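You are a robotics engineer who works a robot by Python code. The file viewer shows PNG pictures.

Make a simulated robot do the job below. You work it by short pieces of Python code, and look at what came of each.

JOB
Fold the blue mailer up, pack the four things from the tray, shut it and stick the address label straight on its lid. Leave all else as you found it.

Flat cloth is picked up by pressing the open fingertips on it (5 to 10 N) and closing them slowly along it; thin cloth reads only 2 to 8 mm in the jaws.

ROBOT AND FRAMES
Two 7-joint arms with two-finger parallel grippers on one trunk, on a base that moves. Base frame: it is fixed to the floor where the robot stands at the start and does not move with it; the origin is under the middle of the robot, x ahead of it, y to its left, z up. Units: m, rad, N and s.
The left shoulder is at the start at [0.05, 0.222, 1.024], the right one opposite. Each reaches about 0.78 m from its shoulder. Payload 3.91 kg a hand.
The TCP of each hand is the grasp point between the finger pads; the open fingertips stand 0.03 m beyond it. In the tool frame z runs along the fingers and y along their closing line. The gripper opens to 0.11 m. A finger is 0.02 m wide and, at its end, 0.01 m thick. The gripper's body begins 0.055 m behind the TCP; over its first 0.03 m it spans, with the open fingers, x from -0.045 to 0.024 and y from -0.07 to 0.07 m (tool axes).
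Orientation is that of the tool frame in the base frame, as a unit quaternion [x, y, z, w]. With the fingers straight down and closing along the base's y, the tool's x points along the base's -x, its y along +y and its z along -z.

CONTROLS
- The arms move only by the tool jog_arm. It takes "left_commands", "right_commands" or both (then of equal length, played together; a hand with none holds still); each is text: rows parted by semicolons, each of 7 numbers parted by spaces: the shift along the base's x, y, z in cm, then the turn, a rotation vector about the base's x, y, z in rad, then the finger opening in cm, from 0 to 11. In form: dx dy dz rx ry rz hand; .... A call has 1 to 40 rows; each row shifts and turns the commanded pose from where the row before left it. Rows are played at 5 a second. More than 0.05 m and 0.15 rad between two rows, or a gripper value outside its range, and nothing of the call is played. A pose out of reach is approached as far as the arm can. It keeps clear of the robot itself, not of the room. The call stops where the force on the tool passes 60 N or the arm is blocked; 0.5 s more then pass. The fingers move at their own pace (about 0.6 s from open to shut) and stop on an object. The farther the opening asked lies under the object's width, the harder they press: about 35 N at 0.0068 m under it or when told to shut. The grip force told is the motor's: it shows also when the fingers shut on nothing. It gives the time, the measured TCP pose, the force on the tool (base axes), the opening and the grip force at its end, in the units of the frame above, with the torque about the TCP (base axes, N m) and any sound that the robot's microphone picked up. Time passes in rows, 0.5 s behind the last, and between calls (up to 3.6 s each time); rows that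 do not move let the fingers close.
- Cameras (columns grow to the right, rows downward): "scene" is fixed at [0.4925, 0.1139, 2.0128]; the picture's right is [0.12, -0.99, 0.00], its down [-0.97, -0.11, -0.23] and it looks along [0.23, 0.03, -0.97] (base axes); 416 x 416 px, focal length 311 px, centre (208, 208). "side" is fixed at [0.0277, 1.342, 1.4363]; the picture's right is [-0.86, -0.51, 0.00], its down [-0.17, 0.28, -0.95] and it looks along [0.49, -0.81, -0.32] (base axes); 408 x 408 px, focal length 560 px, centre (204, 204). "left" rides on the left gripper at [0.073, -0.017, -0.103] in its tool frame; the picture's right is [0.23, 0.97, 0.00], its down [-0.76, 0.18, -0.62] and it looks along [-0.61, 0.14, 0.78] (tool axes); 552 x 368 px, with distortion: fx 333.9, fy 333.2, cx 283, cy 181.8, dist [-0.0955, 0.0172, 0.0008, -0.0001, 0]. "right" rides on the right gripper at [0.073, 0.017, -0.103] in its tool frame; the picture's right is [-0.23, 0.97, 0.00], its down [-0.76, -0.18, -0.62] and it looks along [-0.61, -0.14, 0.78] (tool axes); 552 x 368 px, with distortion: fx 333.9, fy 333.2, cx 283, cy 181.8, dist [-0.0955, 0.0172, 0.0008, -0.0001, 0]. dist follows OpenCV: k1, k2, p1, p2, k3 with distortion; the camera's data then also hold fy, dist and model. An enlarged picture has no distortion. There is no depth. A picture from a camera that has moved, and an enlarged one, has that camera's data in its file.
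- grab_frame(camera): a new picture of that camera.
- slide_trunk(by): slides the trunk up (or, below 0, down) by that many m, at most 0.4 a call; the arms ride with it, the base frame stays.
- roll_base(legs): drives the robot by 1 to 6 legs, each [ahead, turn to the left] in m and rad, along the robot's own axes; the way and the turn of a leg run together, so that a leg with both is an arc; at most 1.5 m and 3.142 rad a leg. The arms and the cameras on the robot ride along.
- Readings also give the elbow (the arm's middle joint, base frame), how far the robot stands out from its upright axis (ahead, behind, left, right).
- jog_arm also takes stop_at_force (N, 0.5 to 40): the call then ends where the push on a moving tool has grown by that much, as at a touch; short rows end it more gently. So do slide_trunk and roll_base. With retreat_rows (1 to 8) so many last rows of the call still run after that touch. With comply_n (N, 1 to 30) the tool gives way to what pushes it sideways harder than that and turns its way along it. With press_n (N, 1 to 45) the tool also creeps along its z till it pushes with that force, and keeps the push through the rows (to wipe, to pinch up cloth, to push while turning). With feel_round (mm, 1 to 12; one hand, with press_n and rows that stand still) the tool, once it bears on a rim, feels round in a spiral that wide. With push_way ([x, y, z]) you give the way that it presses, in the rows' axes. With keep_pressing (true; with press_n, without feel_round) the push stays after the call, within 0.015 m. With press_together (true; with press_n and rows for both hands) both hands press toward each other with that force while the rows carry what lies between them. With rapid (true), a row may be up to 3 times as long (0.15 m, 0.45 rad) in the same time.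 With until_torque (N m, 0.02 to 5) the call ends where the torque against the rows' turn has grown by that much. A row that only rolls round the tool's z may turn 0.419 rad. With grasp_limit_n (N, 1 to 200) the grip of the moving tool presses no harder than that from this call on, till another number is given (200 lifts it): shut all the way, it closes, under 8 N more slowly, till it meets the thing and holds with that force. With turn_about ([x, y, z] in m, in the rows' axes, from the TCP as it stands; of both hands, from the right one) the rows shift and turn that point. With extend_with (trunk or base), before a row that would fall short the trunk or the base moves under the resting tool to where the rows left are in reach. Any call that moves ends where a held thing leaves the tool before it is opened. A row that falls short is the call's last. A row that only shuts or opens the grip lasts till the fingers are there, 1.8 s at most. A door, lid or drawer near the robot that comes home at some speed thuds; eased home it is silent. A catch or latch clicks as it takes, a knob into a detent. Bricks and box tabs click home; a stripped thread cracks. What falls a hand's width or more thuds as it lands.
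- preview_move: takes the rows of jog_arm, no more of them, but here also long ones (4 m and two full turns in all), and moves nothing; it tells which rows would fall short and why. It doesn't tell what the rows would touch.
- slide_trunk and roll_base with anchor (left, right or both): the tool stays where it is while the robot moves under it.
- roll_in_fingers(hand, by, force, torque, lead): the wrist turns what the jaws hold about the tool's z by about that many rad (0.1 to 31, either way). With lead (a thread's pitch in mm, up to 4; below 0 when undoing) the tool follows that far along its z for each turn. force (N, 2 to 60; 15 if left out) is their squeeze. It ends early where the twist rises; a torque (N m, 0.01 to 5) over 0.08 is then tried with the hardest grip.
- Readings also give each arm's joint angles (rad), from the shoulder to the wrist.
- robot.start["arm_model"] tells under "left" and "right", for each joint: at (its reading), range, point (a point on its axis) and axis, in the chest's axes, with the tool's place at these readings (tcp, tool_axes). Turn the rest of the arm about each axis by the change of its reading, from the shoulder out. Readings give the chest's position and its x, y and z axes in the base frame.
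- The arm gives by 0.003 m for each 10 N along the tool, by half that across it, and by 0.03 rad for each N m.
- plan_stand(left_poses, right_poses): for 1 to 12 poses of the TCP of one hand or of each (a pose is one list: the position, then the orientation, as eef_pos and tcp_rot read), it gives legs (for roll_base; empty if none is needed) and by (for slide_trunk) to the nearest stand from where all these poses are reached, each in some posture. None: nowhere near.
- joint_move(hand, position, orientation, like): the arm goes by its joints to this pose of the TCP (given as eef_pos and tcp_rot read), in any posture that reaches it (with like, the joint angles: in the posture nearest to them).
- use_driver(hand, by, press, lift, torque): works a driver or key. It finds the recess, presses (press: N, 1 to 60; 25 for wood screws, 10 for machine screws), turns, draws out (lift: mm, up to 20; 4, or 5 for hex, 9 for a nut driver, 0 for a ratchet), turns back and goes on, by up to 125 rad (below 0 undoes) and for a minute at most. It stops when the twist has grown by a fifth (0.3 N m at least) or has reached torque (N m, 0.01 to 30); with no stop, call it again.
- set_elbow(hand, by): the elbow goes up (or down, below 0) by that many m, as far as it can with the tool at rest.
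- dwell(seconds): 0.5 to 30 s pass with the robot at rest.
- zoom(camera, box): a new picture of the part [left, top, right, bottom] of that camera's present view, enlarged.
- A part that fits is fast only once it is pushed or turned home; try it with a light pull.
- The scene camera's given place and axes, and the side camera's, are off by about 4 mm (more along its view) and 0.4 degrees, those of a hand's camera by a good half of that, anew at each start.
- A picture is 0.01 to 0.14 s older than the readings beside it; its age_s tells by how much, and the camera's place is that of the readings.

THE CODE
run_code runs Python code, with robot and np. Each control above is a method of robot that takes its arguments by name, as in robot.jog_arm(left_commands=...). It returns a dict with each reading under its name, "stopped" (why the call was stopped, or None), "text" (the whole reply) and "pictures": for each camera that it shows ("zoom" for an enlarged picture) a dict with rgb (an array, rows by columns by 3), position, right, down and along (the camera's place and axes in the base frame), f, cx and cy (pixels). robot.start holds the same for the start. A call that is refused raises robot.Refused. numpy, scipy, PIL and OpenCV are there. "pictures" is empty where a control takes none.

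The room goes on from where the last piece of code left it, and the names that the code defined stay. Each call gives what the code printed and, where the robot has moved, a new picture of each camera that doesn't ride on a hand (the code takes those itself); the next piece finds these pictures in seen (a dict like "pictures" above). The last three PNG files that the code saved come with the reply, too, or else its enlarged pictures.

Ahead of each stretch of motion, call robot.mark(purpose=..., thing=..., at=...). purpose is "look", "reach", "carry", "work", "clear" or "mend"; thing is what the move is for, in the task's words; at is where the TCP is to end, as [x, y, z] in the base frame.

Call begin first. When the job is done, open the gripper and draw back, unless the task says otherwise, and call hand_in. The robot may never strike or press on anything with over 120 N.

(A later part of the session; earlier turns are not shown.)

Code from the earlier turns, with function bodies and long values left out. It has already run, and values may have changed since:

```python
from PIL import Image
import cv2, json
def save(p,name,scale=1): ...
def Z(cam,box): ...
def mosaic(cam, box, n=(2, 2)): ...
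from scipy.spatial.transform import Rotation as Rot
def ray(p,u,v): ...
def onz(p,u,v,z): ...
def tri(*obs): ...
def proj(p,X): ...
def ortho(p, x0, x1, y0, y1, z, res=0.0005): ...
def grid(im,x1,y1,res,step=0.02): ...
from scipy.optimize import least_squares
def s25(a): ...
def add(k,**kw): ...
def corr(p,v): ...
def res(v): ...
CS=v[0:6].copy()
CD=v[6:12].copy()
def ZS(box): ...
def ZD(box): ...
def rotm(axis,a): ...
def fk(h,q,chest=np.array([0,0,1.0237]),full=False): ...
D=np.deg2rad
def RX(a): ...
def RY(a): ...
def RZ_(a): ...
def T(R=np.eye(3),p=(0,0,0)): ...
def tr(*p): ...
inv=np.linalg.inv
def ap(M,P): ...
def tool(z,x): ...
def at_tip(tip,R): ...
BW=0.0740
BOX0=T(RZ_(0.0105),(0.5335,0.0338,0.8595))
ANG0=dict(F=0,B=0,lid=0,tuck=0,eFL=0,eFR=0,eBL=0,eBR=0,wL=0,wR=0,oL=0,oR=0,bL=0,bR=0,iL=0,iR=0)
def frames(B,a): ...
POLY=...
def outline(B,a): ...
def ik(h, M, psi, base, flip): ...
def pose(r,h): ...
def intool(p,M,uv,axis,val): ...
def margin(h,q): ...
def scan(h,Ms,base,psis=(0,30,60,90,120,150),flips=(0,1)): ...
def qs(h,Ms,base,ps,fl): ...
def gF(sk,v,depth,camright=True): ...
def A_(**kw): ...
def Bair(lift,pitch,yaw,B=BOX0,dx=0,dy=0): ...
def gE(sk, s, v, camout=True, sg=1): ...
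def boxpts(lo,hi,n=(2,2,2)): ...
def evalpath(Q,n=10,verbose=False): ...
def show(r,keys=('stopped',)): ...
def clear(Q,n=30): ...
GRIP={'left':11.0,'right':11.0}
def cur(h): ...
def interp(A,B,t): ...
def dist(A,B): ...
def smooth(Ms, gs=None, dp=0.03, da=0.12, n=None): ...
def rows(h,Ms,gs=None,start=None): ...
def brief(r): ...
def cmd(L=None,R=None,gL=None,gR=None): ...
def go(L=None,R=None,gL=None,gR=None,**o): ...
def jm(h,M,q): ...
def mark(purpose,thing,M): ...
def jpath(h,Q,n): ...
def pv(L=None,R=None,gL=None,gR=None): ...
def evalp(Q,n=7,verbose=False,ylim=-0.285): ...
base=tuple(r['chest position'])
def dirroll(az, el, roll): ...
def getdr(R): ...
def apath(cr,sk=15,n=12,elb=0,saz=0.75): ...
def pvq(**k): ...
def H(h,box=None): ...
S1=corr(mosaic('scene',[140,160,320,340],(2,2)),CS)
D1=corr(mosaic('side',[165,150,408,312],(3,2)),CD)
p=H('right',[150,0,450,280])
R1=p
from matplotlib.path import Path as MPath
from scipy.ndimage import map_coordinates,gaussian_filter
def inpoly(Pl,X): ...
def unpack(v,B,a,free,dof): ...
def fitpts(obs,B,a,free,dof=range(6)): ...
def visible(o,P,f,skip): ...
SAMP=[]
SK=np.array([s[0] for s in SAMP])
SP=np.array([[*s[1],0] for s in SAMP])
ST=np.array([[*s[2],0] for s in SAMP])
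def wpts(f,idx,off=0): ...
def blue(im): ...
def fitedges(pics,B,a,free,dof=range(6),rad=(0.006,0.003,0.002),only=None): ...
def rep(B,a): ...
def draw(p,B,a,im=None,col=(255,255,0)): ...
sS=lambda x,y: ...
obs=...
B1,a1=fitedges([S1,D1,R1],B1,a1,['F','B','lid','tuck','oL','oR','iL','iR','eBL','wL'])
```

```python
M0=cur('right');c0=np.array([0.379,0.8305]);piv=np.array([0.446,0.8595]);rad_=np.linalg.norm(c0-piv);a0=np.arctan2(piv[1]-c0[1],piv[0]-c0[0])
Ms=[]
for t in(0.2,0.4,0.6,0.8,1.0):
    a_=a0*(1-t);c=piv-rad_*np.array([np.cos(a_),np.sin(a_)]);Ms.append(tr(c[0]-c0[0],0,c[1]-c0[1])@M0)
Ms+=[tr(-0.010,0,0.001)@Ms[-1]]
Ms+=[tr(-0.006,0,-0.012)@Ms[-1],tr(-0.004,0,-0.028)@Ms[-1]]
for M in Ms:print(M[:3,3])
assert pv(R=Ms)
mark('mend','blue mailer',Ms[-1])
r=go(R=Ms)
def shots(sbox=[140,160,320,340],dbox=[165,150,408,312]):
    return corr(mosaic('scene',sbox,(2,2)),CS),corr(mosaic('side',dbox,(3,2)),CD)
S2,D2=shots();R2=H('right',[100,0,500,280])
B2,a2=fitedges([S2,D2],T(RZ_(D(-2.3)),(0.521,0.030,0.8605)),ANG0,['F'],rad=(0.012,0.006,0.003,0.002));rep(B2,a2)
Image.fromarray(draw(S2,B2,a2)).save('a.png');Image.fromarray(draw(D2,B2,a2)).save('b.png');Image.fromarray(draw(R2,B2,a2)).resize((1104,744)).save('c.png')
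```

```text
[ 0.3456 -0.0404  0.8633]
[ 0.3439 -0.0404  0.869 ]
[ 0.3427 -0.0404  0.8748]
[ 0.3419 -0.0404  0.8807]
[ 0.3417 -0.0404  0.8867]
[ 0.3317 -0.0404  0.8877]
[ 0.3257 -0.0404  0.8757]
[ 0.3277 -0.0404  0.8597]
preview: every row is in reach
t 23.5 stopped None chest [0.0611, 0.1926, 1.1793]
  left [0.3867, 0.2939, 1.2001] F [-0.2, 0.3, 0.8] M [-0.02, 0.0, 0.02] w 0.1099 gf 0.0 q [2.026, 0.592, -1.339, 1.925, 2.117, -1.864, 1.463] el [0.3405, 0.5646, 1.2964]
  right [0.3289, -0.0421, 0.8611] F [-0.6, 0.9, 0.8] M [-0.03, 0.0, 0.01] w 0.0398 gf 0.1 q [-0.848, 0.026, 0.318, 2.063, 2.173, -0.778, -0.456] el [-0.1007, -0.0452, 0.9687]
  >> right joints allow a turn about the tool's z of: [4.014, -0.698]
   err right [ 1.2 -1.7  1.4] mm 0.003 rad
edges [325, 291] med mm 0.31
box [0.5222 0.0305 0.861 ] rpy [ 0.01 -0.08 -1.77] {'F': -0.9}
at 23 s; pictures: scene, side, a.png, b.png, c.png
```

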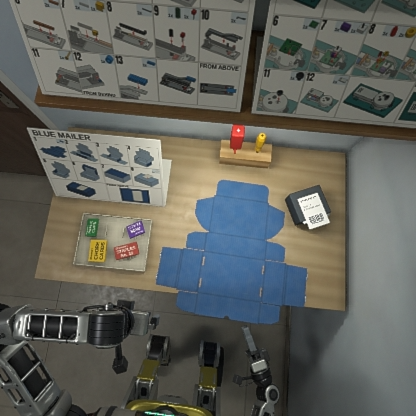

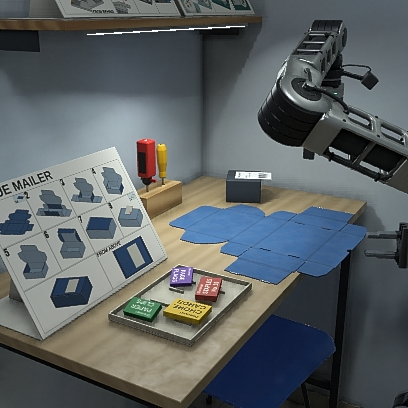

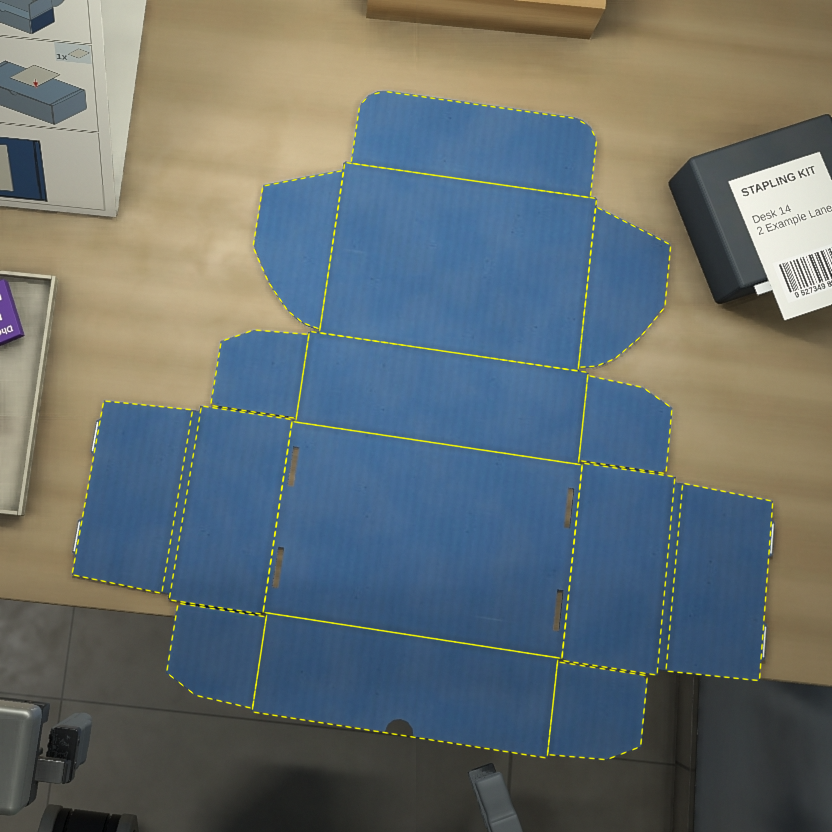

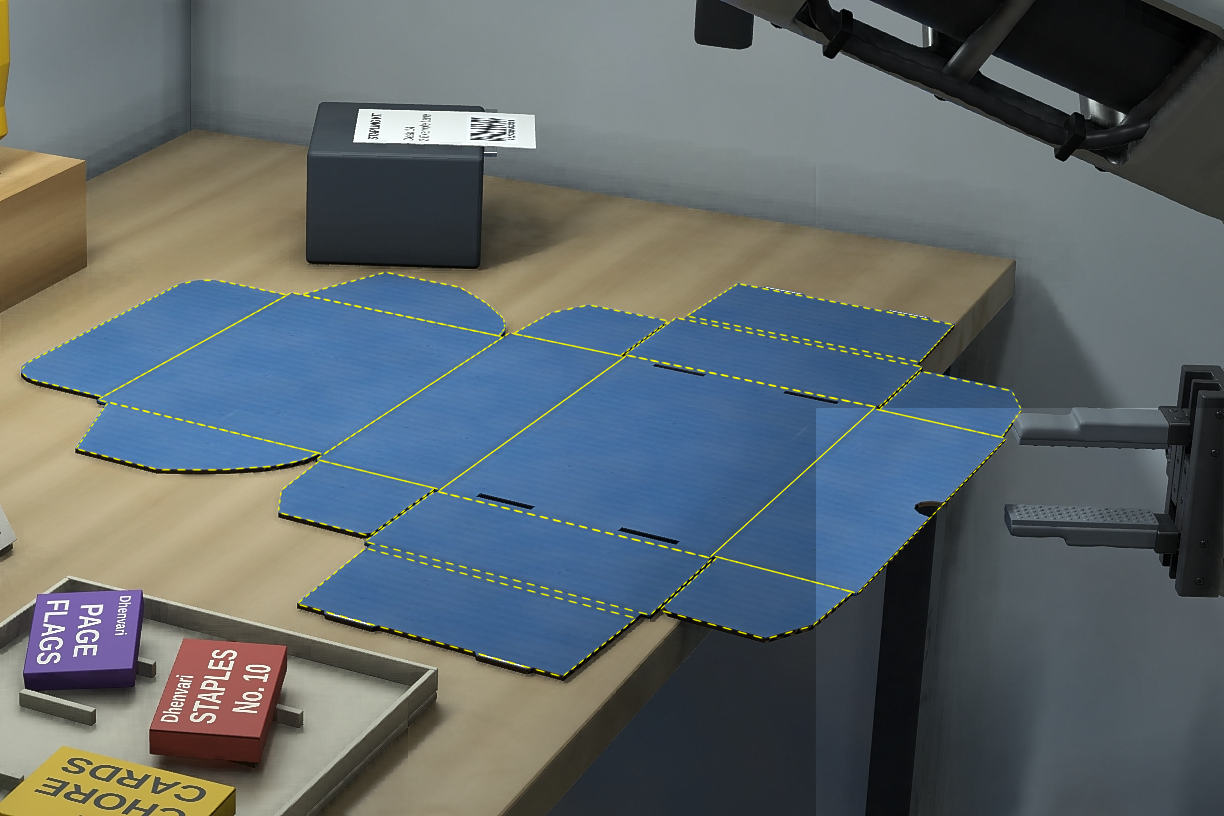

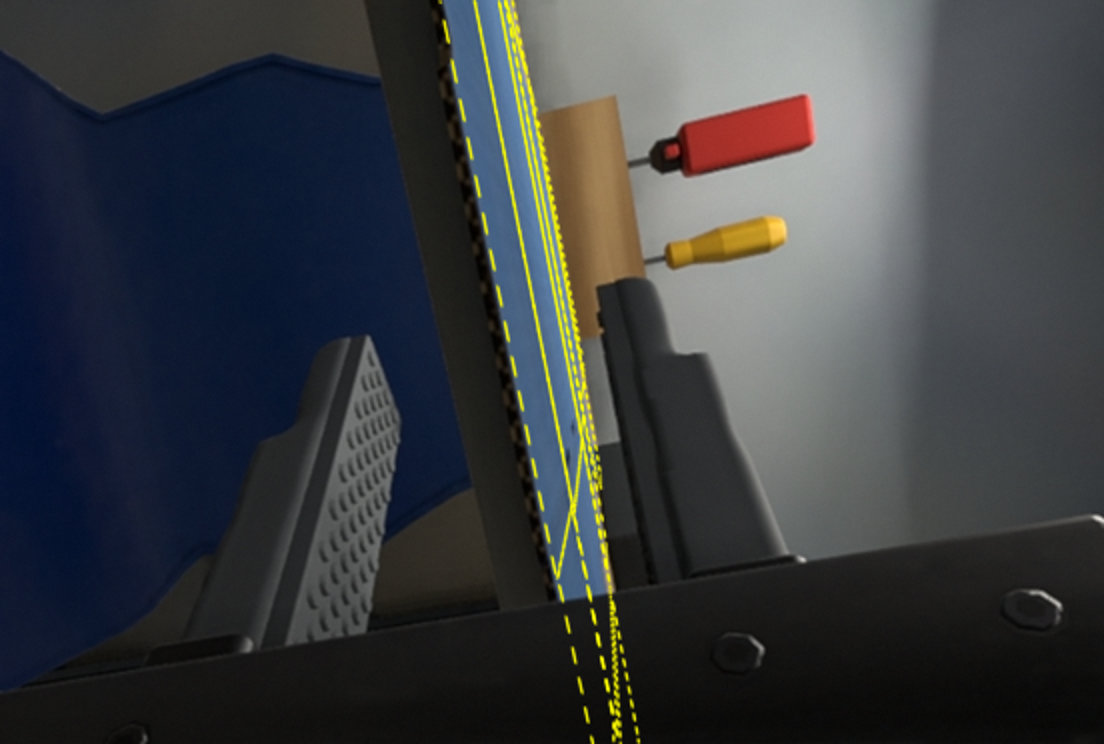

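```python
def hboxes(h,w):
    b=[];cy=-0.017 if h=='left' else 0.017
    for s in(1,-1):
        n='f+' if s>0 else 'f-'
        for x,y0,y1,z0,z1 in((.01,0,.0095,0,.03),(.01,0,.015,-.045,0),(.013,-.001,.019,-.055,-.045)):
            ys=sorted((s*(w/2+y0),s*(w/2+y1)));b.append((n,(-x,ys[0],z0),(x,ys[1],z1)))
    yy=max(0.056,w/2+0.016)
    b+=[('palm',(-.024,-yy,-.12),(.024,yy,-.055)),('motor',(-.045,-.025,-.12),(-.02,.025,-.06)),('wrist',(-.045,-.045,-.24),(.045,.045,-.12)),('cam',(.055,cy-.022,-.128),(.098,cy+.022,-.083)),('stalk',(.02,cy-.012,-.16),(.085,cy+.012,-.11))]
    return b
def bsd(P,lo,hi):
    q=np.maximum(np.array(lo)-P,P-np.array(hi));return np.linalg.norm(np.maximum(q,0),axis=1)+np.minimum(q.max(1),0)
PP={}
for k,Pl in POLY.items():
    Pl=np.array(Pl,float);g=np.array([[x,y] for x in np.arange(Pl[:,0].min(),Pl[:,0].max(),0.005) for y in np.arange(Pl[:,1].min(),Pl[:,1].max(),0.005)])
    e=np.vstack([np.linspace(Pl[i],Pl[(i+1)%len(Pl)],max(2,int(np.linalg.norm(Pl[i]-Pl[(i+1)%len(Pl)])/0.003))) for i in range(len(Pl))])
    g=np.vstack([g[inpoly(Pl,g)],e]);PP[k]=np.c_[g,np.zeros(len(g))]
ENV={'table':(T(),(0.441,-0.378,0.825),(1.05,0.74,0.858)),'wall':(T(),(-1,-0.6,0),(1.2,-0.398,2)),'tray':(T(),(0.498,0.345,0.85),(0.692,0.607,0.893)),
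'disp':(T(RZ_(D(24)),(0.815,-0.222,0.858)),(-0.06,-0.066,0),(0.06,0.066,0.092)),'sheet':(T(RY(D(25)),(0.745,0.305,0.858)),(0,0,0),(0.02,0.43,0.31)),'rack':(T(),(0.945,-0.08,0.85),(1.03,0.125,1.1))}
def hpts(h,w):
    return np.vstack([boxpts(lo,hi,(3,3,4)) for n,lo,hi in hboxes(h,w)]),np.concatenate([[n]*36 for n,lo,hi in hboxes(h,w)])
def check(h,M,w,B=None,a=None,other=None,lim=0.012):
    o={};Mi=inv(M)
    if B is not None:
        f=frames(B,a)
        for k in PP:
            P=ap(Mi@f[k],PP[k])
            for n,lo,hi in hboxes(h,w):
                d=bsd(P,lo,hi).min()-0.0015
                if d<lim:o[n+':'+k]=min(o.get(n+':'+k,9),d)
    P,N=hpts(h,w);P=ap(M,P)
    for k,(E,lo,hi) in ENV.items():
        d=bsd(ap(inv(E),P),lo,hi)
        if d.min()<lim:o[N[d.argmin()]+':'+k]=d.min()
    if other is not None:
        h2,M2_,w2=other;Q=ap(inv(M2_),P)
        for n,lo,hi in hboxes(h2,w2):
            d=bsd(Q,lo,hi)
            if d.min()<2*lim:o[N[d.argmin()]+':other '+n]=d.min()
    return {k:round(float(v)*1000) for k,v in o.items()}
def checkpath(h,Ms,ws,Bs=None,As=None,others=None,lim=0.012,ign=()):
    worst={}
    for i,M in enumerate(Ms):
        g=lambda x:x[i] if isinstance(x,list) else x
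        for k,v in check(h,M,g(ws)/100,g(Bs),g(As),g(others),lim).items():
            if k not in ign and(k not in worst or v<worst[k][0]):worst[k]=(v,i+1)
    print(' clearance',h,'(mm,row):',worst);return worst
def boxenv(Bs,As,lim=0.012):
    worst={}
    for i,(B,a) in enumerate(zip(Bs,As)):
        f=frames(B,a)
        for k in PP:
            P=ap(f[k],PP[k])
            for n,(E,lo,hi) in ENV.items():
                if n=='table':continue
                d=round(bsd(ap(inv(E),P),lo,hi).min()*1000)
                if d<lim*1000 and(k+':'+n not in worst or d<worst[k+':'+n][0]):worst[k+':'+n]=(d,i+1)
    print(' box vs room',worst)
BF=T(RZ_(D(-1.77)),(0.5222,0.0305,0.8595))
GR=gF(25,-0.035,0.046,False);Mg=frames(BF,ANG0)['F']@GR
P1=smooth([cur('right'),Mg],dp=0.022);checkpath('right',P1,4.0,BF,ANG0)
aS=A_(F=-6.5,B=-2,lid=-1)
BA=Bair(0.055,22,14,BF)
P2=smooth([Mg,frames(Bair(0.02,5,2,BF),ANG0)['F']@GR,frames(BA,aS)['F']@GR],da=0.09)
checkpath('right',P2,0.3);boxenv([BA],[aS],0.04)
GE=gE(30,0.043,0.016,False);ME=frames(BA,aS)['eBL']@GE;print(ME,getdr(ME[:3,:3]))
pv(R=P1+P2)
MEp=ME@tr(0,0,-0.075)
PL=smooth([cur('left'),T(interp(cur('left'),MEp,0.55)[:3,:3],(0.53,0.36,1.14)),MEp]);print(len(PL))
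checkpath('left',PL,4.0,BA,aS,lim=0.03);PL2=smooth([MEp,ME]);checkpath('left',PL2,4.0,BA,aS)
BT=T(RZ_(D(3)),(0.525,0.03,0.8595))
def ufold(n,B0,a0,B1_,b1):
    Bs=[];As=[]
    for t in np.linspace(0,1,n+1)[1:]:
        s=min(1,t*1.25);s=s*s*(3-2*s)
        Fc=interp(B0@tr(-BW,0,0),B1_@tr(-BW,0,0),s);Bs.append(Fc@tr(BW,0,0));a=dict(a0);a['F']=a0['F']*(1-s);a['B']=a0['B']+(b1-a0['B'])*t;As.append(a)
    return Bs,As
Bs,As=ufold(18,BA,aS,BT,120)
PL3=[frames(B,a)['eBL']@GE for B,a in zip(Bs,As)];PR3=[frames(B,a)['F']@GR for B,a in zip(Bs,As)]
checkpath('left',PL3,0.3,Bs,As,ign=('f+:eBL','f-:eBL'));boxenv(Bs,As,0.03)
pv(L=PL+PL2+PL3[1::2])
```

```text
clearance right (mm,row): {}
 clearance right (mm,row): {}
 box vs room {}
[[-0.9012  0.3343 -0.2757  0.6028]
 [ 0.3163  0.0725 -0.9459  0.2247]
 [-0.2962 -0.9397 -0.171   0.9898]
 [ 0.      0.      0.      1.    ]] [-106.3   -9.8   72.5]
preview: every row is in reach
13
 clearance left (mm,row): {'f+:eBL': (30, 13), 'f-:eBL': (30, 13)}
 clearance left (mm,row): {}
 clearance left (mm,row): {'f+:B': (10, 1), 'f-:B': (10, 1), 'cam:tray': (-2, 16), 'cam:iL': (2, 18), 'cam:table': (-5, 18)}
 box vs room {}
preview: every row is in reach
at 23 s; pictures: scene, side
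```

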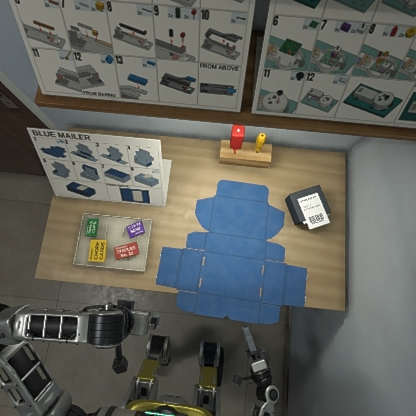

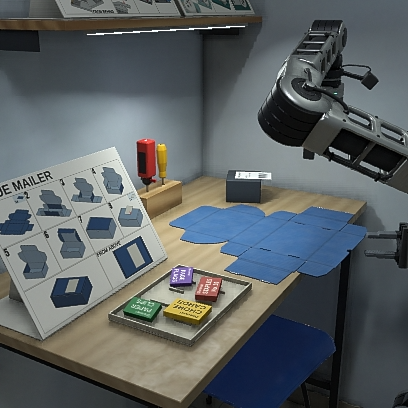

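```python
mark('reach','blue mailer',Mg)
r=go(R=P1+[Mg],gR=[3.2,2.4,1.6][-len(P1):]+[0] if len(P1)<=3 else list(np.linspace(3.4,1.6,len(P1)))+[0],grasp_limit_n=28)
w=r['right_gripper_width']
if r['stopped'] is None and 0.0005<w<0.006:
    GE=gE(35,0.043,0.016,False);ME=frames(BA,aS)['eBL']@GE;MEp=ME@tr(0,0,-0.08)
    PL,gl=smooth([cur('left'),T(interp(cur('left'),MEp,0.55)[:3,:3],(0.53,0.36,1.14)),MEp],[11,7,4.5],n=14)
    P2=smooth([cur('right'),frames(Bair(0.02,5,2,BF),ANG0)['F']@GR,frames(BA,aS)['F']@GR],n=10);P2+=[P2[-1]]*4
    c=checkpath('left',PL,gl,BA,aS,lim=0.02)
    assert not c and pv(L=PL,R=P2,gL=gl)
    mark('carry','blue mailer',P2[-1])
    r=go(L=PL,R=P2,gL=gl)
    S3,D3=shots();L3=H('left',[100,0,500,280])
    B3,a3=fitedges([S3,D3,L3],BA,aS,['F','B','lid'],rad=(0.012,0.006,0.003,0.002));rep(B3,a3);rep(BA,aS)
    Image.fromarray(draw(S3,B3,a3)).save('a.png');Image.fromarray(draw(D3,B3,a3)).save('b.png');Image.fromarray(draw(L3,B3,a3)).resize((1104,744)).save('c.png')
```

```text
t 25.3 stopped None chest [0.0608, 0.1927, 1.1791]
  left [0.3864, 0.294, 1.2002] F [0.0, -0.6, 0.1] M [-0.03, 0.04, -0.02] w 0.1099 gf 0.0 q [2.026, 0.592, -1.339, 1.925, 2.117, -1.864, 1.463] el [0.3405, 0.5646, 1.2964]
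  right [0.3893, -0.0125, 0.8605] F [0.2, -0.4, 2.8] M [-0.01, -0.16, -0.08] w 0.0027 gf 35.4 q [-0.682, 0.052, 0.168, 2.042, 2.039, -0.569, -0.37] el [-0.0586, -0.0481, 0.9376]
  >> right joints allow a turn about the tool's z of: [4.014, -0.698]
   err right [-2.8  0.7  1. ] mm 0.006 rad
 clearance left (mm,row): {}
preview: left hand would fall short: row 14 (row 14: the arm is stretched; short by 0.026 m and 0.07 rad; no clear posture reaches the last pose from here; it does with the base 0.1 m ahead and 0.0 to the left; it does with the tool turned by [0.192, -0.175, 0.454] rad about the base axes; with extend_with the robot looks for a place from which the rows are in reach)
Traceback (most recent call last):
  File "code40", line 10, in <module>
    assert not c and pv(L=PL,R=P2,gL=gl)
           ^^^^^^^^^^^^^^^^^^^^^^^^^^^^^
AssertionError
at 25 s; pictures: scene, side
```

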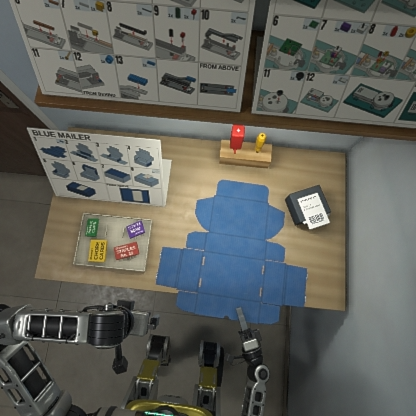

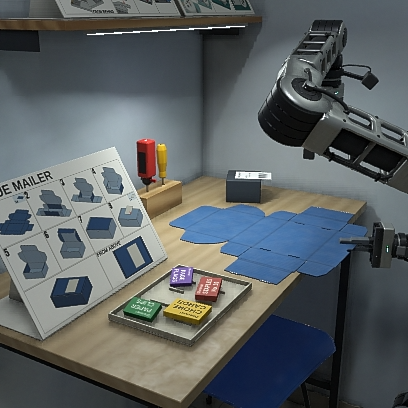

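```python
S3,D3=shots()
B3,a3=fitedges([S3,D3],T(RZ_(D(-1.77)),(0.5222,0.0305,0.861)),ANG0,['F','B'],rad=(0.005,0.003,0.002));rep(B3,a3)
Bm=B3@tr(0,0,-0.0015)
GRm=inv(frames(Bm,a3)['F'])@cur('right');print(GRm,'\n',GR)
GR=T(GR[:3,:3],(GRm[0,3],GRm[1,3],0))
for yaw,pit,dx in((20,26,-0.005),(24,26,-0.005),(18,32,-0.005)):
    BA=Bair(0.055,pit,yaw,BF,dx=dx,dy=-0.01)
    ME=frames(BA,aS)['eBL']@GE;MEp=ME@tr(0,0,-0.075)
    print(yaw,pit,ME[:3,3],ik('left',MEp,D(80),base,0),ik('left',ME,D(80),base,0))
    boxenv([BA],[aS],0.06)
    P2=smooth([cur('right'),frames(Bair(0.02,5,2,BF),ANG0)['F']@GR,frames(BA,aS)['F']@GR],n=10)
    BT=T(RZ_(D(4)),(0.53,0.03,0.8595+0.035))
    Bs,As=ufold(12,BA,aS,BT,120)
    PL3=[frames(B,a)['eBL']@GE for B,a in zip(Bs,As)];PR3=[frames(B,a)['F']@GR for B,a in zip(Bs,As)]
    checkpath('left',[MEp,ME],4.5,BA,aS,lim=0.02)
    checkpath('left',PL3,0.3,Bs,As,ign=('f+:eBL','f-:eBL'),lim=0.025);boxenv(Bs,As,0.03)
    pv(L=[MEp,ME]+PL3);pv(R=P2+PR3+[frames(BT,A_(F=f))['F']@GR for f in range(10,130,10)])
```

```text
edges [311, 283] med mm 0.3
box [0.5223 0.0305 0.8611] rpy [-0.03  0.14 -1.79] {'F': -1.0, 'B': 0.3}
[[-0.427   0.0141  0.9041 -0.0576]
 [ 0.9042 -0.0036  0.4271 -0.0472]
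 [ 0.0093  0.9999 -0.0112  0.0015]
 [ 0.      0.      0.      1.    ]] 
 [[-0.4226  0.      0.9063 -0.0547]
 [ 0.9063 -0.      0.4226 -0.0477]
 [ 0.      1.      0.      0.    ]
 [ 0.      0.      0.      1.    ]]
20 26 [0.5735 0.2274 1.0039] (array([ 1.2759,  0.5681, -1.3763,  0.93  ,  2.6997, -1.4457, -0.4454]), array([0.3628, 0.5569, 1.1049])) (array([ 1.2219,  0.5045, -1.3705,  1.0715,  2.6526, -1.2495, -0.4014]), array([0.3666, 0.54  , 1.0886]))
 box vs room {}
 clearance left (mm,row): {'motor:wL': (7, 2)}
 clearance left (mm,row): {'f+:B': (9, 1), 'f-:B': (9, 1), 'f+:wL': (23, 1), 'f-:wL': (23, 1), 'palm:wL': (25, 1), 'motor:wL': (7, 1), 'cam:iL': (10, 12), 'f-:oL': (23, 12), 'cam:tray': (24, 12)}
 box vs room {}
preview: every row is in reach
preview: every row is in reach
24 26 [0.559  0.2361 1.0039] (array([ 1.2323,  0.7093, -1.3562,  1.159 ,  2.6971, -1.299 , -0.4007]), array([0.3379, 0.5923, 1.102 ])) (array([ 1.1857,  0.6142, -1.357 ,  1.2542,  2.6398, -1.1168, -0.3582]), array([0.3489, 0.5688, 1.0855]))
 box vs room {}
 clearance left (mm,row): {'motor:wL': (7, 2)}
 clearance left (mm,row): {'f+:B': (9, 1), 'f-:B': (9, 1), 'f+:wL': (23, 1), 'f-:wL': (23, 1), 'palm:wL': (25, 1), 'motor:wL': (7, 1), 'cam:iL': (10, 12), 'f-:oL': (23, 12), 'cam:tray': (24, 12)}
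 box vs room {}
preview: every row is in reach
preview: every row is in reach
18 32 [0.5706 0.2199 1.023 ] (array([ 1.3325,  0.5816, -1.3793,  1.0003,  2.6573, -1.4168, -0.4565]), array([0.3645, 0.5604, 1.1197])) (array([ 1.2694,  0.5109, -1.3667,  1.1289,  2.5961, -1.2291, -0.4065]), array([0.3697, 0.5417, 1.1012]))
 box vs room {}
 clearance left (mm,row): {'motor:wL': (7, 2)}
 clearance left (mm,row): {'f+:B': (9, 1), 'f-:B': (9, 1), 'f+:wL': (23, 1), 'f-:wL': (23, 1), 'palm:wL': (25, 1), 'motor:wL': (7, 1), 'cam:iL': (10, 12), 'f-:oL': (23, 12), 'cam:tray': (24, 12)}
 box vs room {}
preview: every row is in reach
preview: every row is in reach
at 25 s; pictures: scene, side, 143_zoom.png, 144_zoom.png, 145_zoom.png
```

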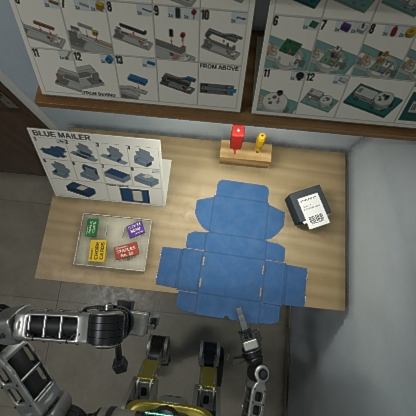

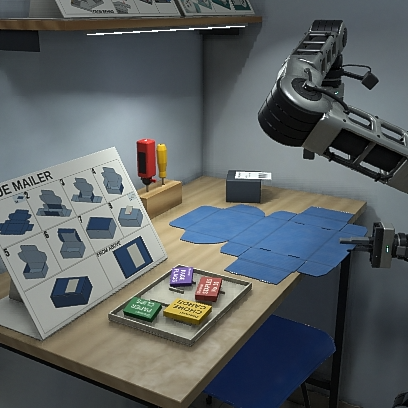

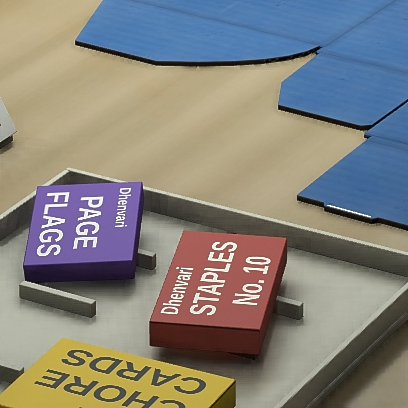

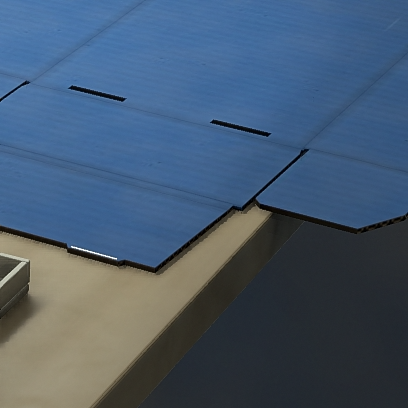

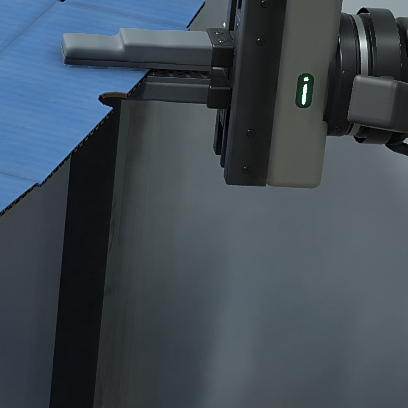

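```python
BA=Bair(0.055,30,19,BF,dx=-0.003,dy=-0.01)
GE=gE(34,0.042,0.019,False);ME=frames(BA,aS)['eBL']@GE;MEp=ME@tr(0,0,-0.072)
PL,gl=smooth([cur('left'),T(interp(cur('left'),MEp,0.55)[:3,:3],(0.51,0.36,1.16)),MEp],[11,7,4.5],n=15)
P2=smooth([cur('right'),frames(Bair(0.02,6,2,BF),ANG0)['F']@GR,frames(BA,aS)['F']@GR],n=11);P2+=[P2[-1]]*4
Bs=[M@inv(GR)@inv(frames(T(),aS)['F']) for M in P2]
c=checkpath('left',PL,gl,Bs,aS,lim=0.025)
assert min([v[0] for v in c.values()]+[99])>15 and pv(L=PL,R=P2,gL=gl)
mark('carry','blue mailer',P2[-1])
r=go(L=PL,R=P2,gL=gl)
S3,D3=shots();L3=H('left',[100,0,500,280])
B3,a3=fitedges([S3,D3,L3],BA@tr(0,0,0.0015),aS,['F','B','lid'],rad=(0.012,0.006,0.003,0.002));rep(B3,a3);rep(BA,aS)
Image.fromarray(draw(S3,B3,a3)).save('a.png');Image.fromarray(draw(D3,B3,a3)).save('b.png');Image.fromarray(draw(L3,B3,a3)).resize((1104,744)).save('c.png')
```

```text
clearance left (mm,row): {}
preview: every row is in reach
t 28.9 stopped None chest [0.0613, 0.1903, 1.1807]
  left [0.5852, 0.2938, 1.0348] F [-0.4, -0.1, -0.1] M [-0.02, 0.0, -0.01] w 0.045 gf 0.0 q [1.173, 0.567, -1.117, 1.014, 2.471, -1.449, -0.37] el [0.3562, 0.5593, 1.0868]
  right [0.4167, -0.0359, 0.8786] F [0.2, 0.4, -0.8] M [-0.07, 0.14, -0.01] w 0.0027 gf 34.7 q [-0.246, 0.091, 0.305, 1.442, 2.412, -1.424, -0.817] el [0.0567, -0.0641, 0.8893]
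  >> left joints allow a turn about the tool's z of: [2.793, -3.491]
  >> right joints allow a turn about the tool's z of: [4.014, -1.047]
   err left [-1.6  0.4 -0.2] mm 0.003 rad
   err right [ 2.  -0.  -1.6] mm 0.009 rad
edges [268, 106, 218] med mm 0.63
box [0.507  0.0407 0.954 ] rpy [ -1.4  -31.04  17.42] {'F': -5.9, 'B': -4.5, 'lid': 2.2}
box [0.5061 0.0419 0.9515] rpy [  0.   -30.    17.23] {'F': -6.5, 'B': -2.0, 'lid': -1.0}
at 29 s; pictures: scene, side, a.png, b.png, c.png
```

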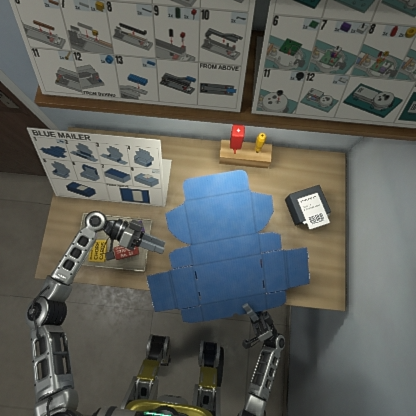

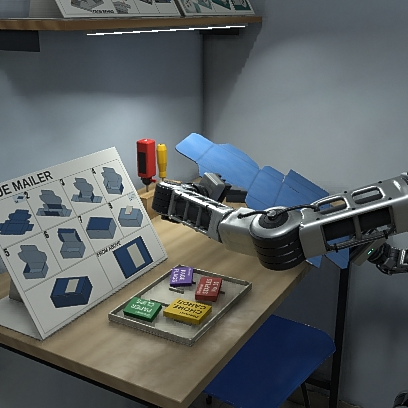

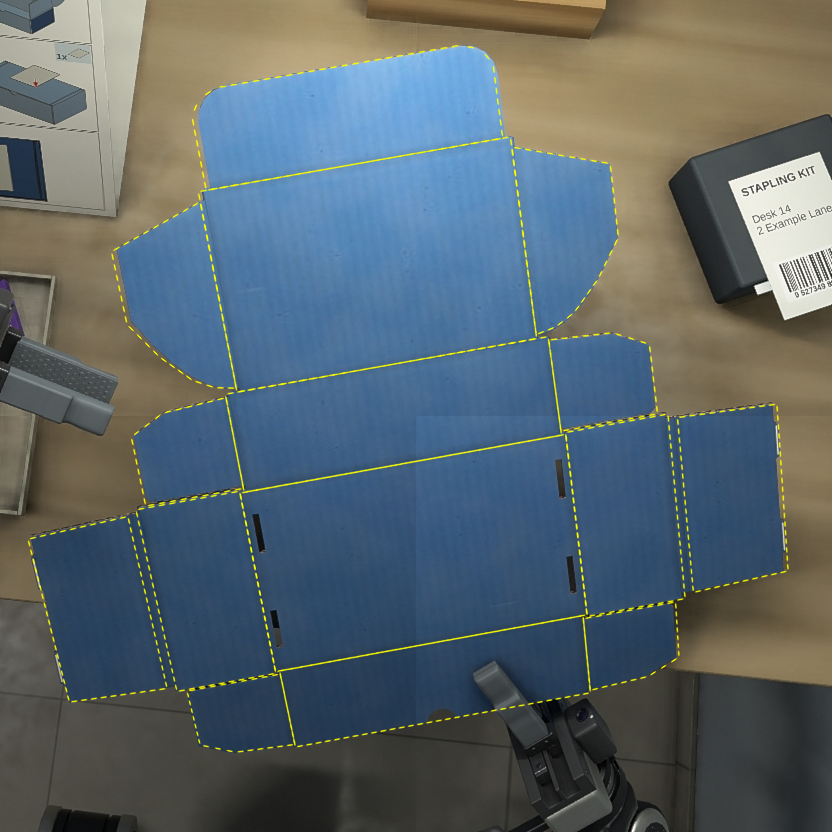

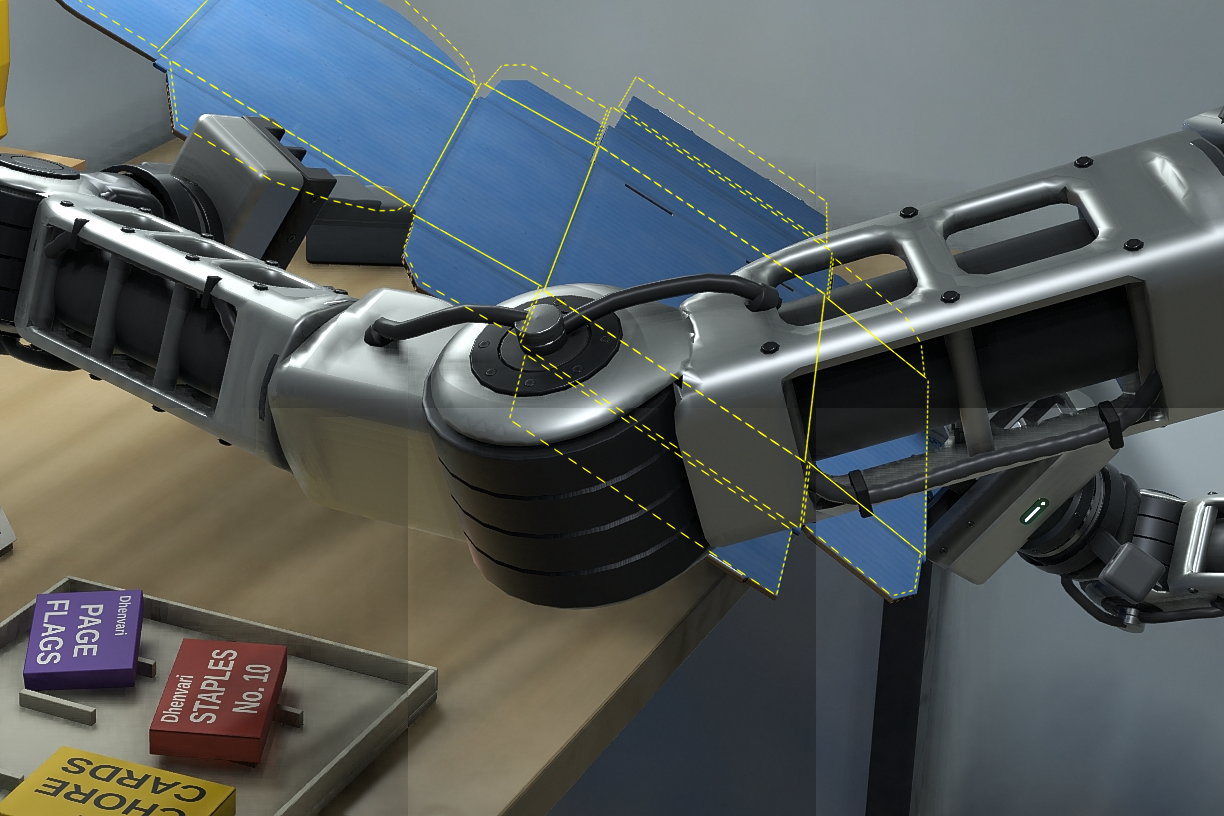

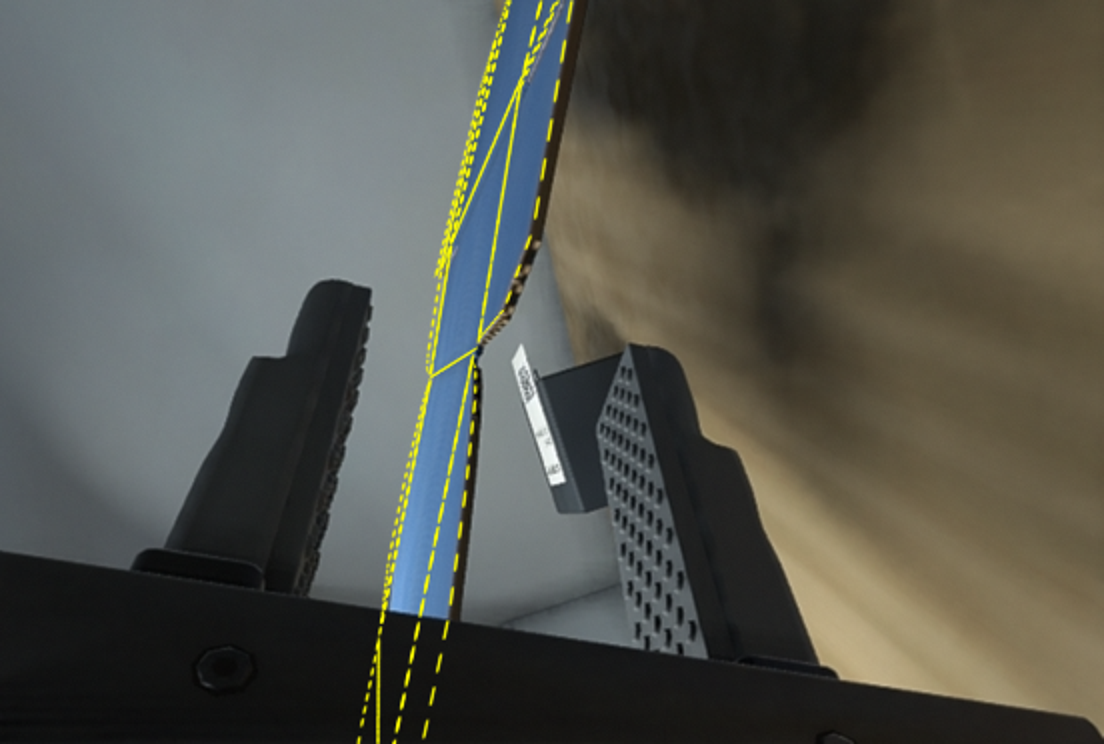

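```python
Bp=cur('right')@inv(GR)@inv(frames(T(),aS)['F'])
B3,a3=fitedges([S3,D3,L3],Bp@tr(0,0,0.0015),aS,['B','lid','oR','oL','wL','wR'],rad=(0.005,0.003,0.002));rep(B3,a3);rep(Bp@tr(0,0,0.0015),aS)
Image.fromarray(draw(D3,B3,a3)).save('a.png')
Bm=B3@tr(0,0,-0.0015)
ME=frames(Bm,a3)['eBL']@GE;print(inv(cur('left'))@ME)
print(inv(frames(Bm,a3)['F'])@cur('right'))
```

```text
edges [315, 196, 58] med mm 0.42
box [0.5079 0.0405 0.9479] rpy [ -0.01 -29.8   16.75] {'F': -6.5, 'B': -0.8, 'lid': -2.2, 'wL': 2.7, 'wR': -0.1, 'oL': -0.1, 'oR': 0.4}
box [0.5079 0.0417 0.9506] rpy [ -0.43 -29.85  17.15] {'F': -6.5, 'B': -2.0, 'lid': -1.0}
[[ 0.9998 -0.0159  0.0069 -0.0037]
 [ 0.0158  0.9998  0.0093  0.0058]
 [-0.007  -0.0092  0.9999  0.0739]
 [ 0.      0.      0.      1.    ]]
[[-0.4285 -0.0009  0.9036 -0.0555]
 [ 0.9035  0.0031  0.4285 -0.0469]
 [-0.0032  1.     -0.0005  0.002 ]
 [ 0.      0.      0.      1.    ]]
at 29 s; pictures: a.png
```

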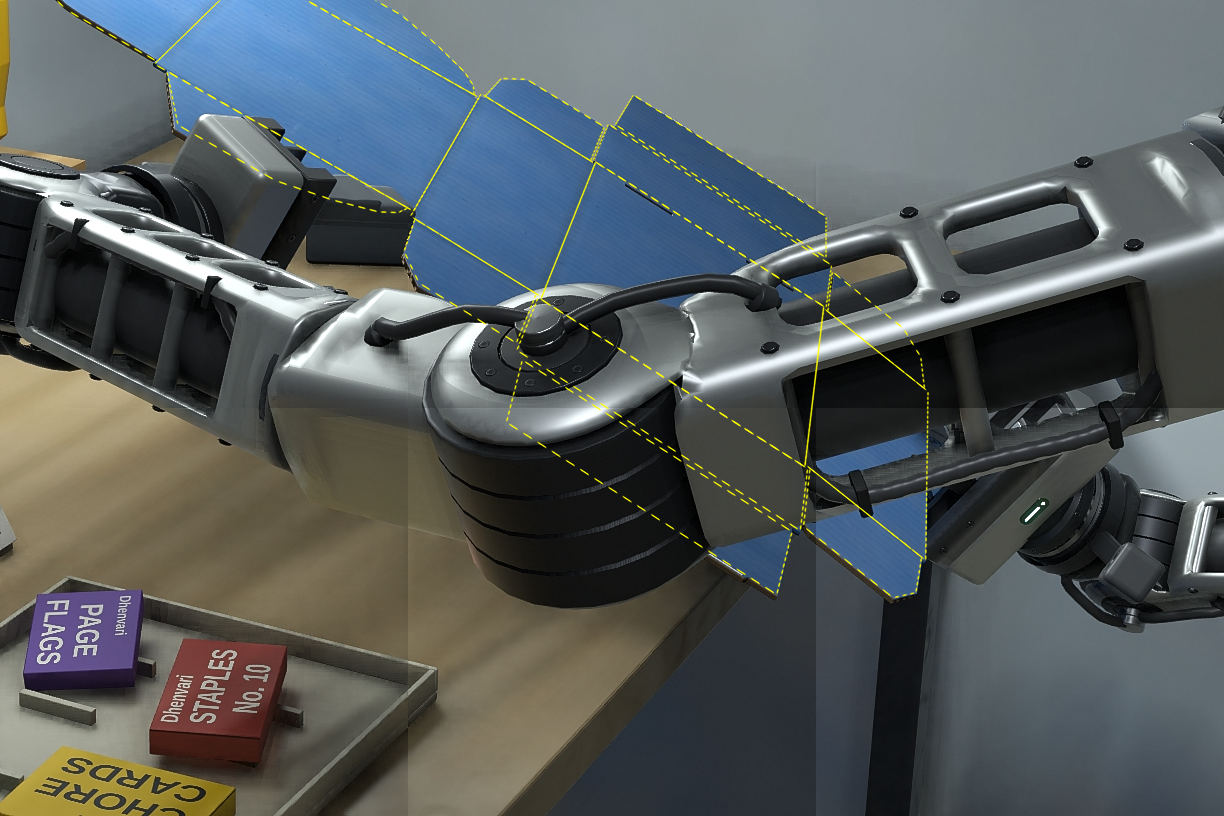

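```python
ME=frames(Bm,a3)['eBL']@GE;ME=ME@tr(0,-0.0015,0)
PL=smooth([cur('left'),ME],n=4)
assert pv(L=PL)
mark('reach','blue mailer back wall',ME)
r=go(L=PL+[ME,ME],gL=[4.0,3.2,2.4,1.6,0,0],grasp_limit_n=28)
assert r['stopped'] is None and 0.0005<r['left_gripper_width']<0.006
# grasps in panel frames, from the readings
GR=inv(frames(Bm,a3)['F'])@cur('right');GR=T(tool([GR[0,2],GR[1,2],0],[GR[0,0],GR[1,0],0]),(GR[0,3],GR[1,3],0))
GL=inv(frames(Bm,a3)['eBL'])@cur('left');GL=T(tool([GL[0,2],GL[1,2],0],[GL[0,0],GL[1,0],0]),(GL[0,3],GL[1,3],0));print(GR,GL)
a0=A_(F=-6.0,B=-1.5);B0=cur('right')@inv(GR)@inv(frames(T(),a0)['F'])
print('mismatch',(inv(cur('left'))@frames(B0,a0)['eBL']@GL))
BT=T(RZ_(D(4)),(0.53,0.03,0.8595+0.035))
Bs,As=ufold(18,B0,a0,BT,110)
PL3=[frames(B,a)['eBL']@GL for B,a in zip(Bs,As)];PR3=[frames(B,a)['F']@GR for B,a in zip(Bs,As)]
pv(L=PL3,R=PR3)
```

```text
preview: every row is in reach
t 31.0 stopped None chest [0.0611, 0.1918, 1.1805]
  left [0.5749, 0.2231, 1.014] F [0.9, 0.5, -0.1] M [0.04, 0.04, 0.0] w 0.0021 gf 34.5 q [1.143, 0.478, -1.161, 1.105, 2.424, -1.274, -0.34] el [0.36, 0.5359, 1.0763]
  right [0.4161, -0.035, 0.8778] F [0.2, 0.2, -1.3] M [-0.1, 0.14, -0.05] w 0.0027 gf 35.4 q [-0.25, 0.091, 0.307, 1.452, 2.412, -1.419, -0.812] el [0.0574, -0.0644, 0.8883]
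  >> left_mean force: [-0.21, -0.05, -0.02]
  >> right_mean force: [0.08, -0.16, -0.84]
  >> left joints allow a turn about the tool's z of: [2.793, -3.491]
   err left [ 1.4 -0.8  0.8] mm 0.005 rad
[[-0.4298  0.      0.9029 -0.0562]
 [ 0.9029 -0.      0.4298 -0.0459]
 [ 0.      1.      0.      0.    ]
 [ 0.      0.      0.      1.    ]] [[-0.8295 -0.     -0.5585  0.0601]
 [ 0.5585  0.     -0.8295  0.0427]
 [ 0.     -1.      0.      0.    ]
 [ 0.      0.      0.      1.    ]]
mismatch [[ 1.     -0.0043  0.0005  0.0001]
 [ 0.0043  1.     -0.0069 -0.0008]
 [-0.0005  0.0069  1.      0.0001]
 [ 0.      0.      0.      1.    ]]
preview: every row is in reach
at 31 s; pictures: scene, side
```

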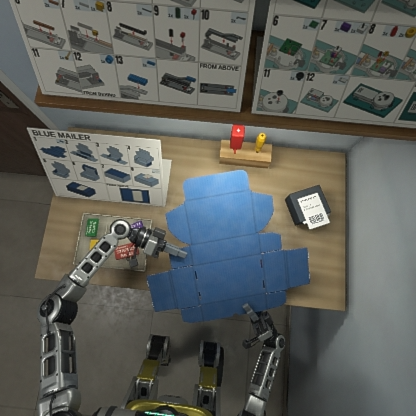

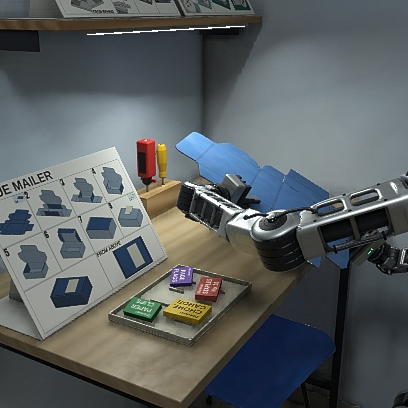

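```python
CMD={h:cur(h) for h in('left','right')}
def cmd(L=None,R=None,gL=None,gR=None):
    kw={};g={}
    if L is not None:kw['left_commands'],g['left']=rows('left',L,gL,CMD['left'])
    if R is not None:kw['right_commands'],g['right']=rows('right',R,gR,CMD['right'])
    return kw,g
def go(L=None,R=None,gL=None,gR=None,**o):
    kw,g=cmd(L,R,gL,gR);r=robot.jog_arm(**kw,**o);GRIP.update(g);brief(r)
    for h,Ms in(('left',L),('right',R)):
        if Ms is not None:
            e=cur(h)[:3,3]-Ms[-1][:3,3];print('   err',h,(e*1000).round(1),'mm',round(dist(cur(h),Ms[-1])[1],3),'rad')
            CMD[h]=Ms[-1].copy() if r['stopped'] is None and 'press_n' not in o and 'comply_n' not in o else cur(h)
    return r
mark('work','blue mailer back wall',PL3[-1])
r=go(L=PL3[:9],R=PR3[:9]);print(As[8]['B'])
FM=lambda r:max(np.linalg.norm(r['left_ft_force']),np.linalg.norm(r['right_ft_force']))
if r['stopped'] is None and FM(r)<14:
    r=go(L=PL3[9:],R=PR3[9:])
def view(B,a,free,hand='left',dof=range(6),rad=(0.008,0.004,0.002),dbox=[165,100,408,312],fit=True,hbox=[60,0,500,290],sbox=[140,160,320,340]):
    global Sv,Dv,Hv
    Sv=corr(mosaic('scene',sbox,(2,2)),CS);w=(dbox[2]-dbox[0]);Dv=corr(mosaic('side',[dbox[0],dbox[1],dbox[2],dbox[1]+w],(2,2)),CD);Hv=H(hand,hbox)
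    if fit:B,a=fitedges([Sv,Dv,Hv],B,a,free,dof,rad)
    rep(B,a)
    Image.fromarray(np.hstack([draw(Sv,B,a)[:816,:816],draw(Dv,B,a)])).save('a.png');Image.fromarray(draw(Hv,B,a)).resize((1104,744),Image.LANCZOS).save('b.png')
    return B,a
Bv,av=view(BT,A_(B=110),['F','B','lid'])
```

```text
t 33.2 stopped None chest [0.0615, 0.191, 1.1816]
  left [0.6026, 0.203, 0.9807] F [-1.0, -1.2, 1.8] M [-0.31, 0.33, 0.08] w 0.0022 gf 35.3 q [1.194, 0.379, -1.199, 1.025, 2.157, -1.211, -0.799] el [0.3766, 0.5064, 1.0842]
  right [0.4054, -0.0283, 0.8873] F [0.5, 0.9, -1.7] M [-0.15, 0.11, 0.0] w 0.0027 gf 35.1 q [-0.55, 0.122, 0.257, 1.918, 2.208, -0.853, -0.466] el [-0.0237, -0.0729, 0.9192]
  >> left joints allow a turn about the tool's z of: [2.269, -4.014]
  >> right joints allow a turn about the tool's z of: [3.84, -1.047]
   err left [0.3 2.  0.4] mm 0.01 rad
   err right [ 0.5  0.7 -0.7] mm 0.003 rad
54.25
t 35.4 stopped None chest [0.0615, 0.191, 1.1811]
  left [0.5722, 0.1912, 0.9514] F [-0.1, 0.3, 0.8] M [-0.14, 0.15, -0.04] w 0.0021 gf 34.9 q [1.066, 0.595, -1.288, 1.585, 1.663, -0.632, -1.019] el [0.3393, 0.566, 1.0603]
  right [0.4024, -0.025, 0.8943] F [0.3, 1.4, -2.1] M [-0.13, 0.11, 0.08] w 0.0027 gf 35.1 q [-0.648, 0.243, 0.18, 2.101, 2.028, -0.55, -0.18] el [-0.0463, -0.1065, 0.9437]
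  >> left joints allow a turn about the tool's z of: [1.92, -4.712]
  >> right joints allow a turn about the tool's z of: [3.84, -2.269]
   err left [-0.3  2.3  0.4] mm 0.001 rad
   err right [-0.9 -0.2 -0.2] mm 0.004 rad
edges [300, 175, 61] med mm 0.34
box [0.5312 0.0313 0.8964] rpy [-0.15  1.57  4.29] {'F': -3.0, 'B': 113.2, 'lid': -2.6}
at 35 s; pictures: scene, side, a.png, b.png
```

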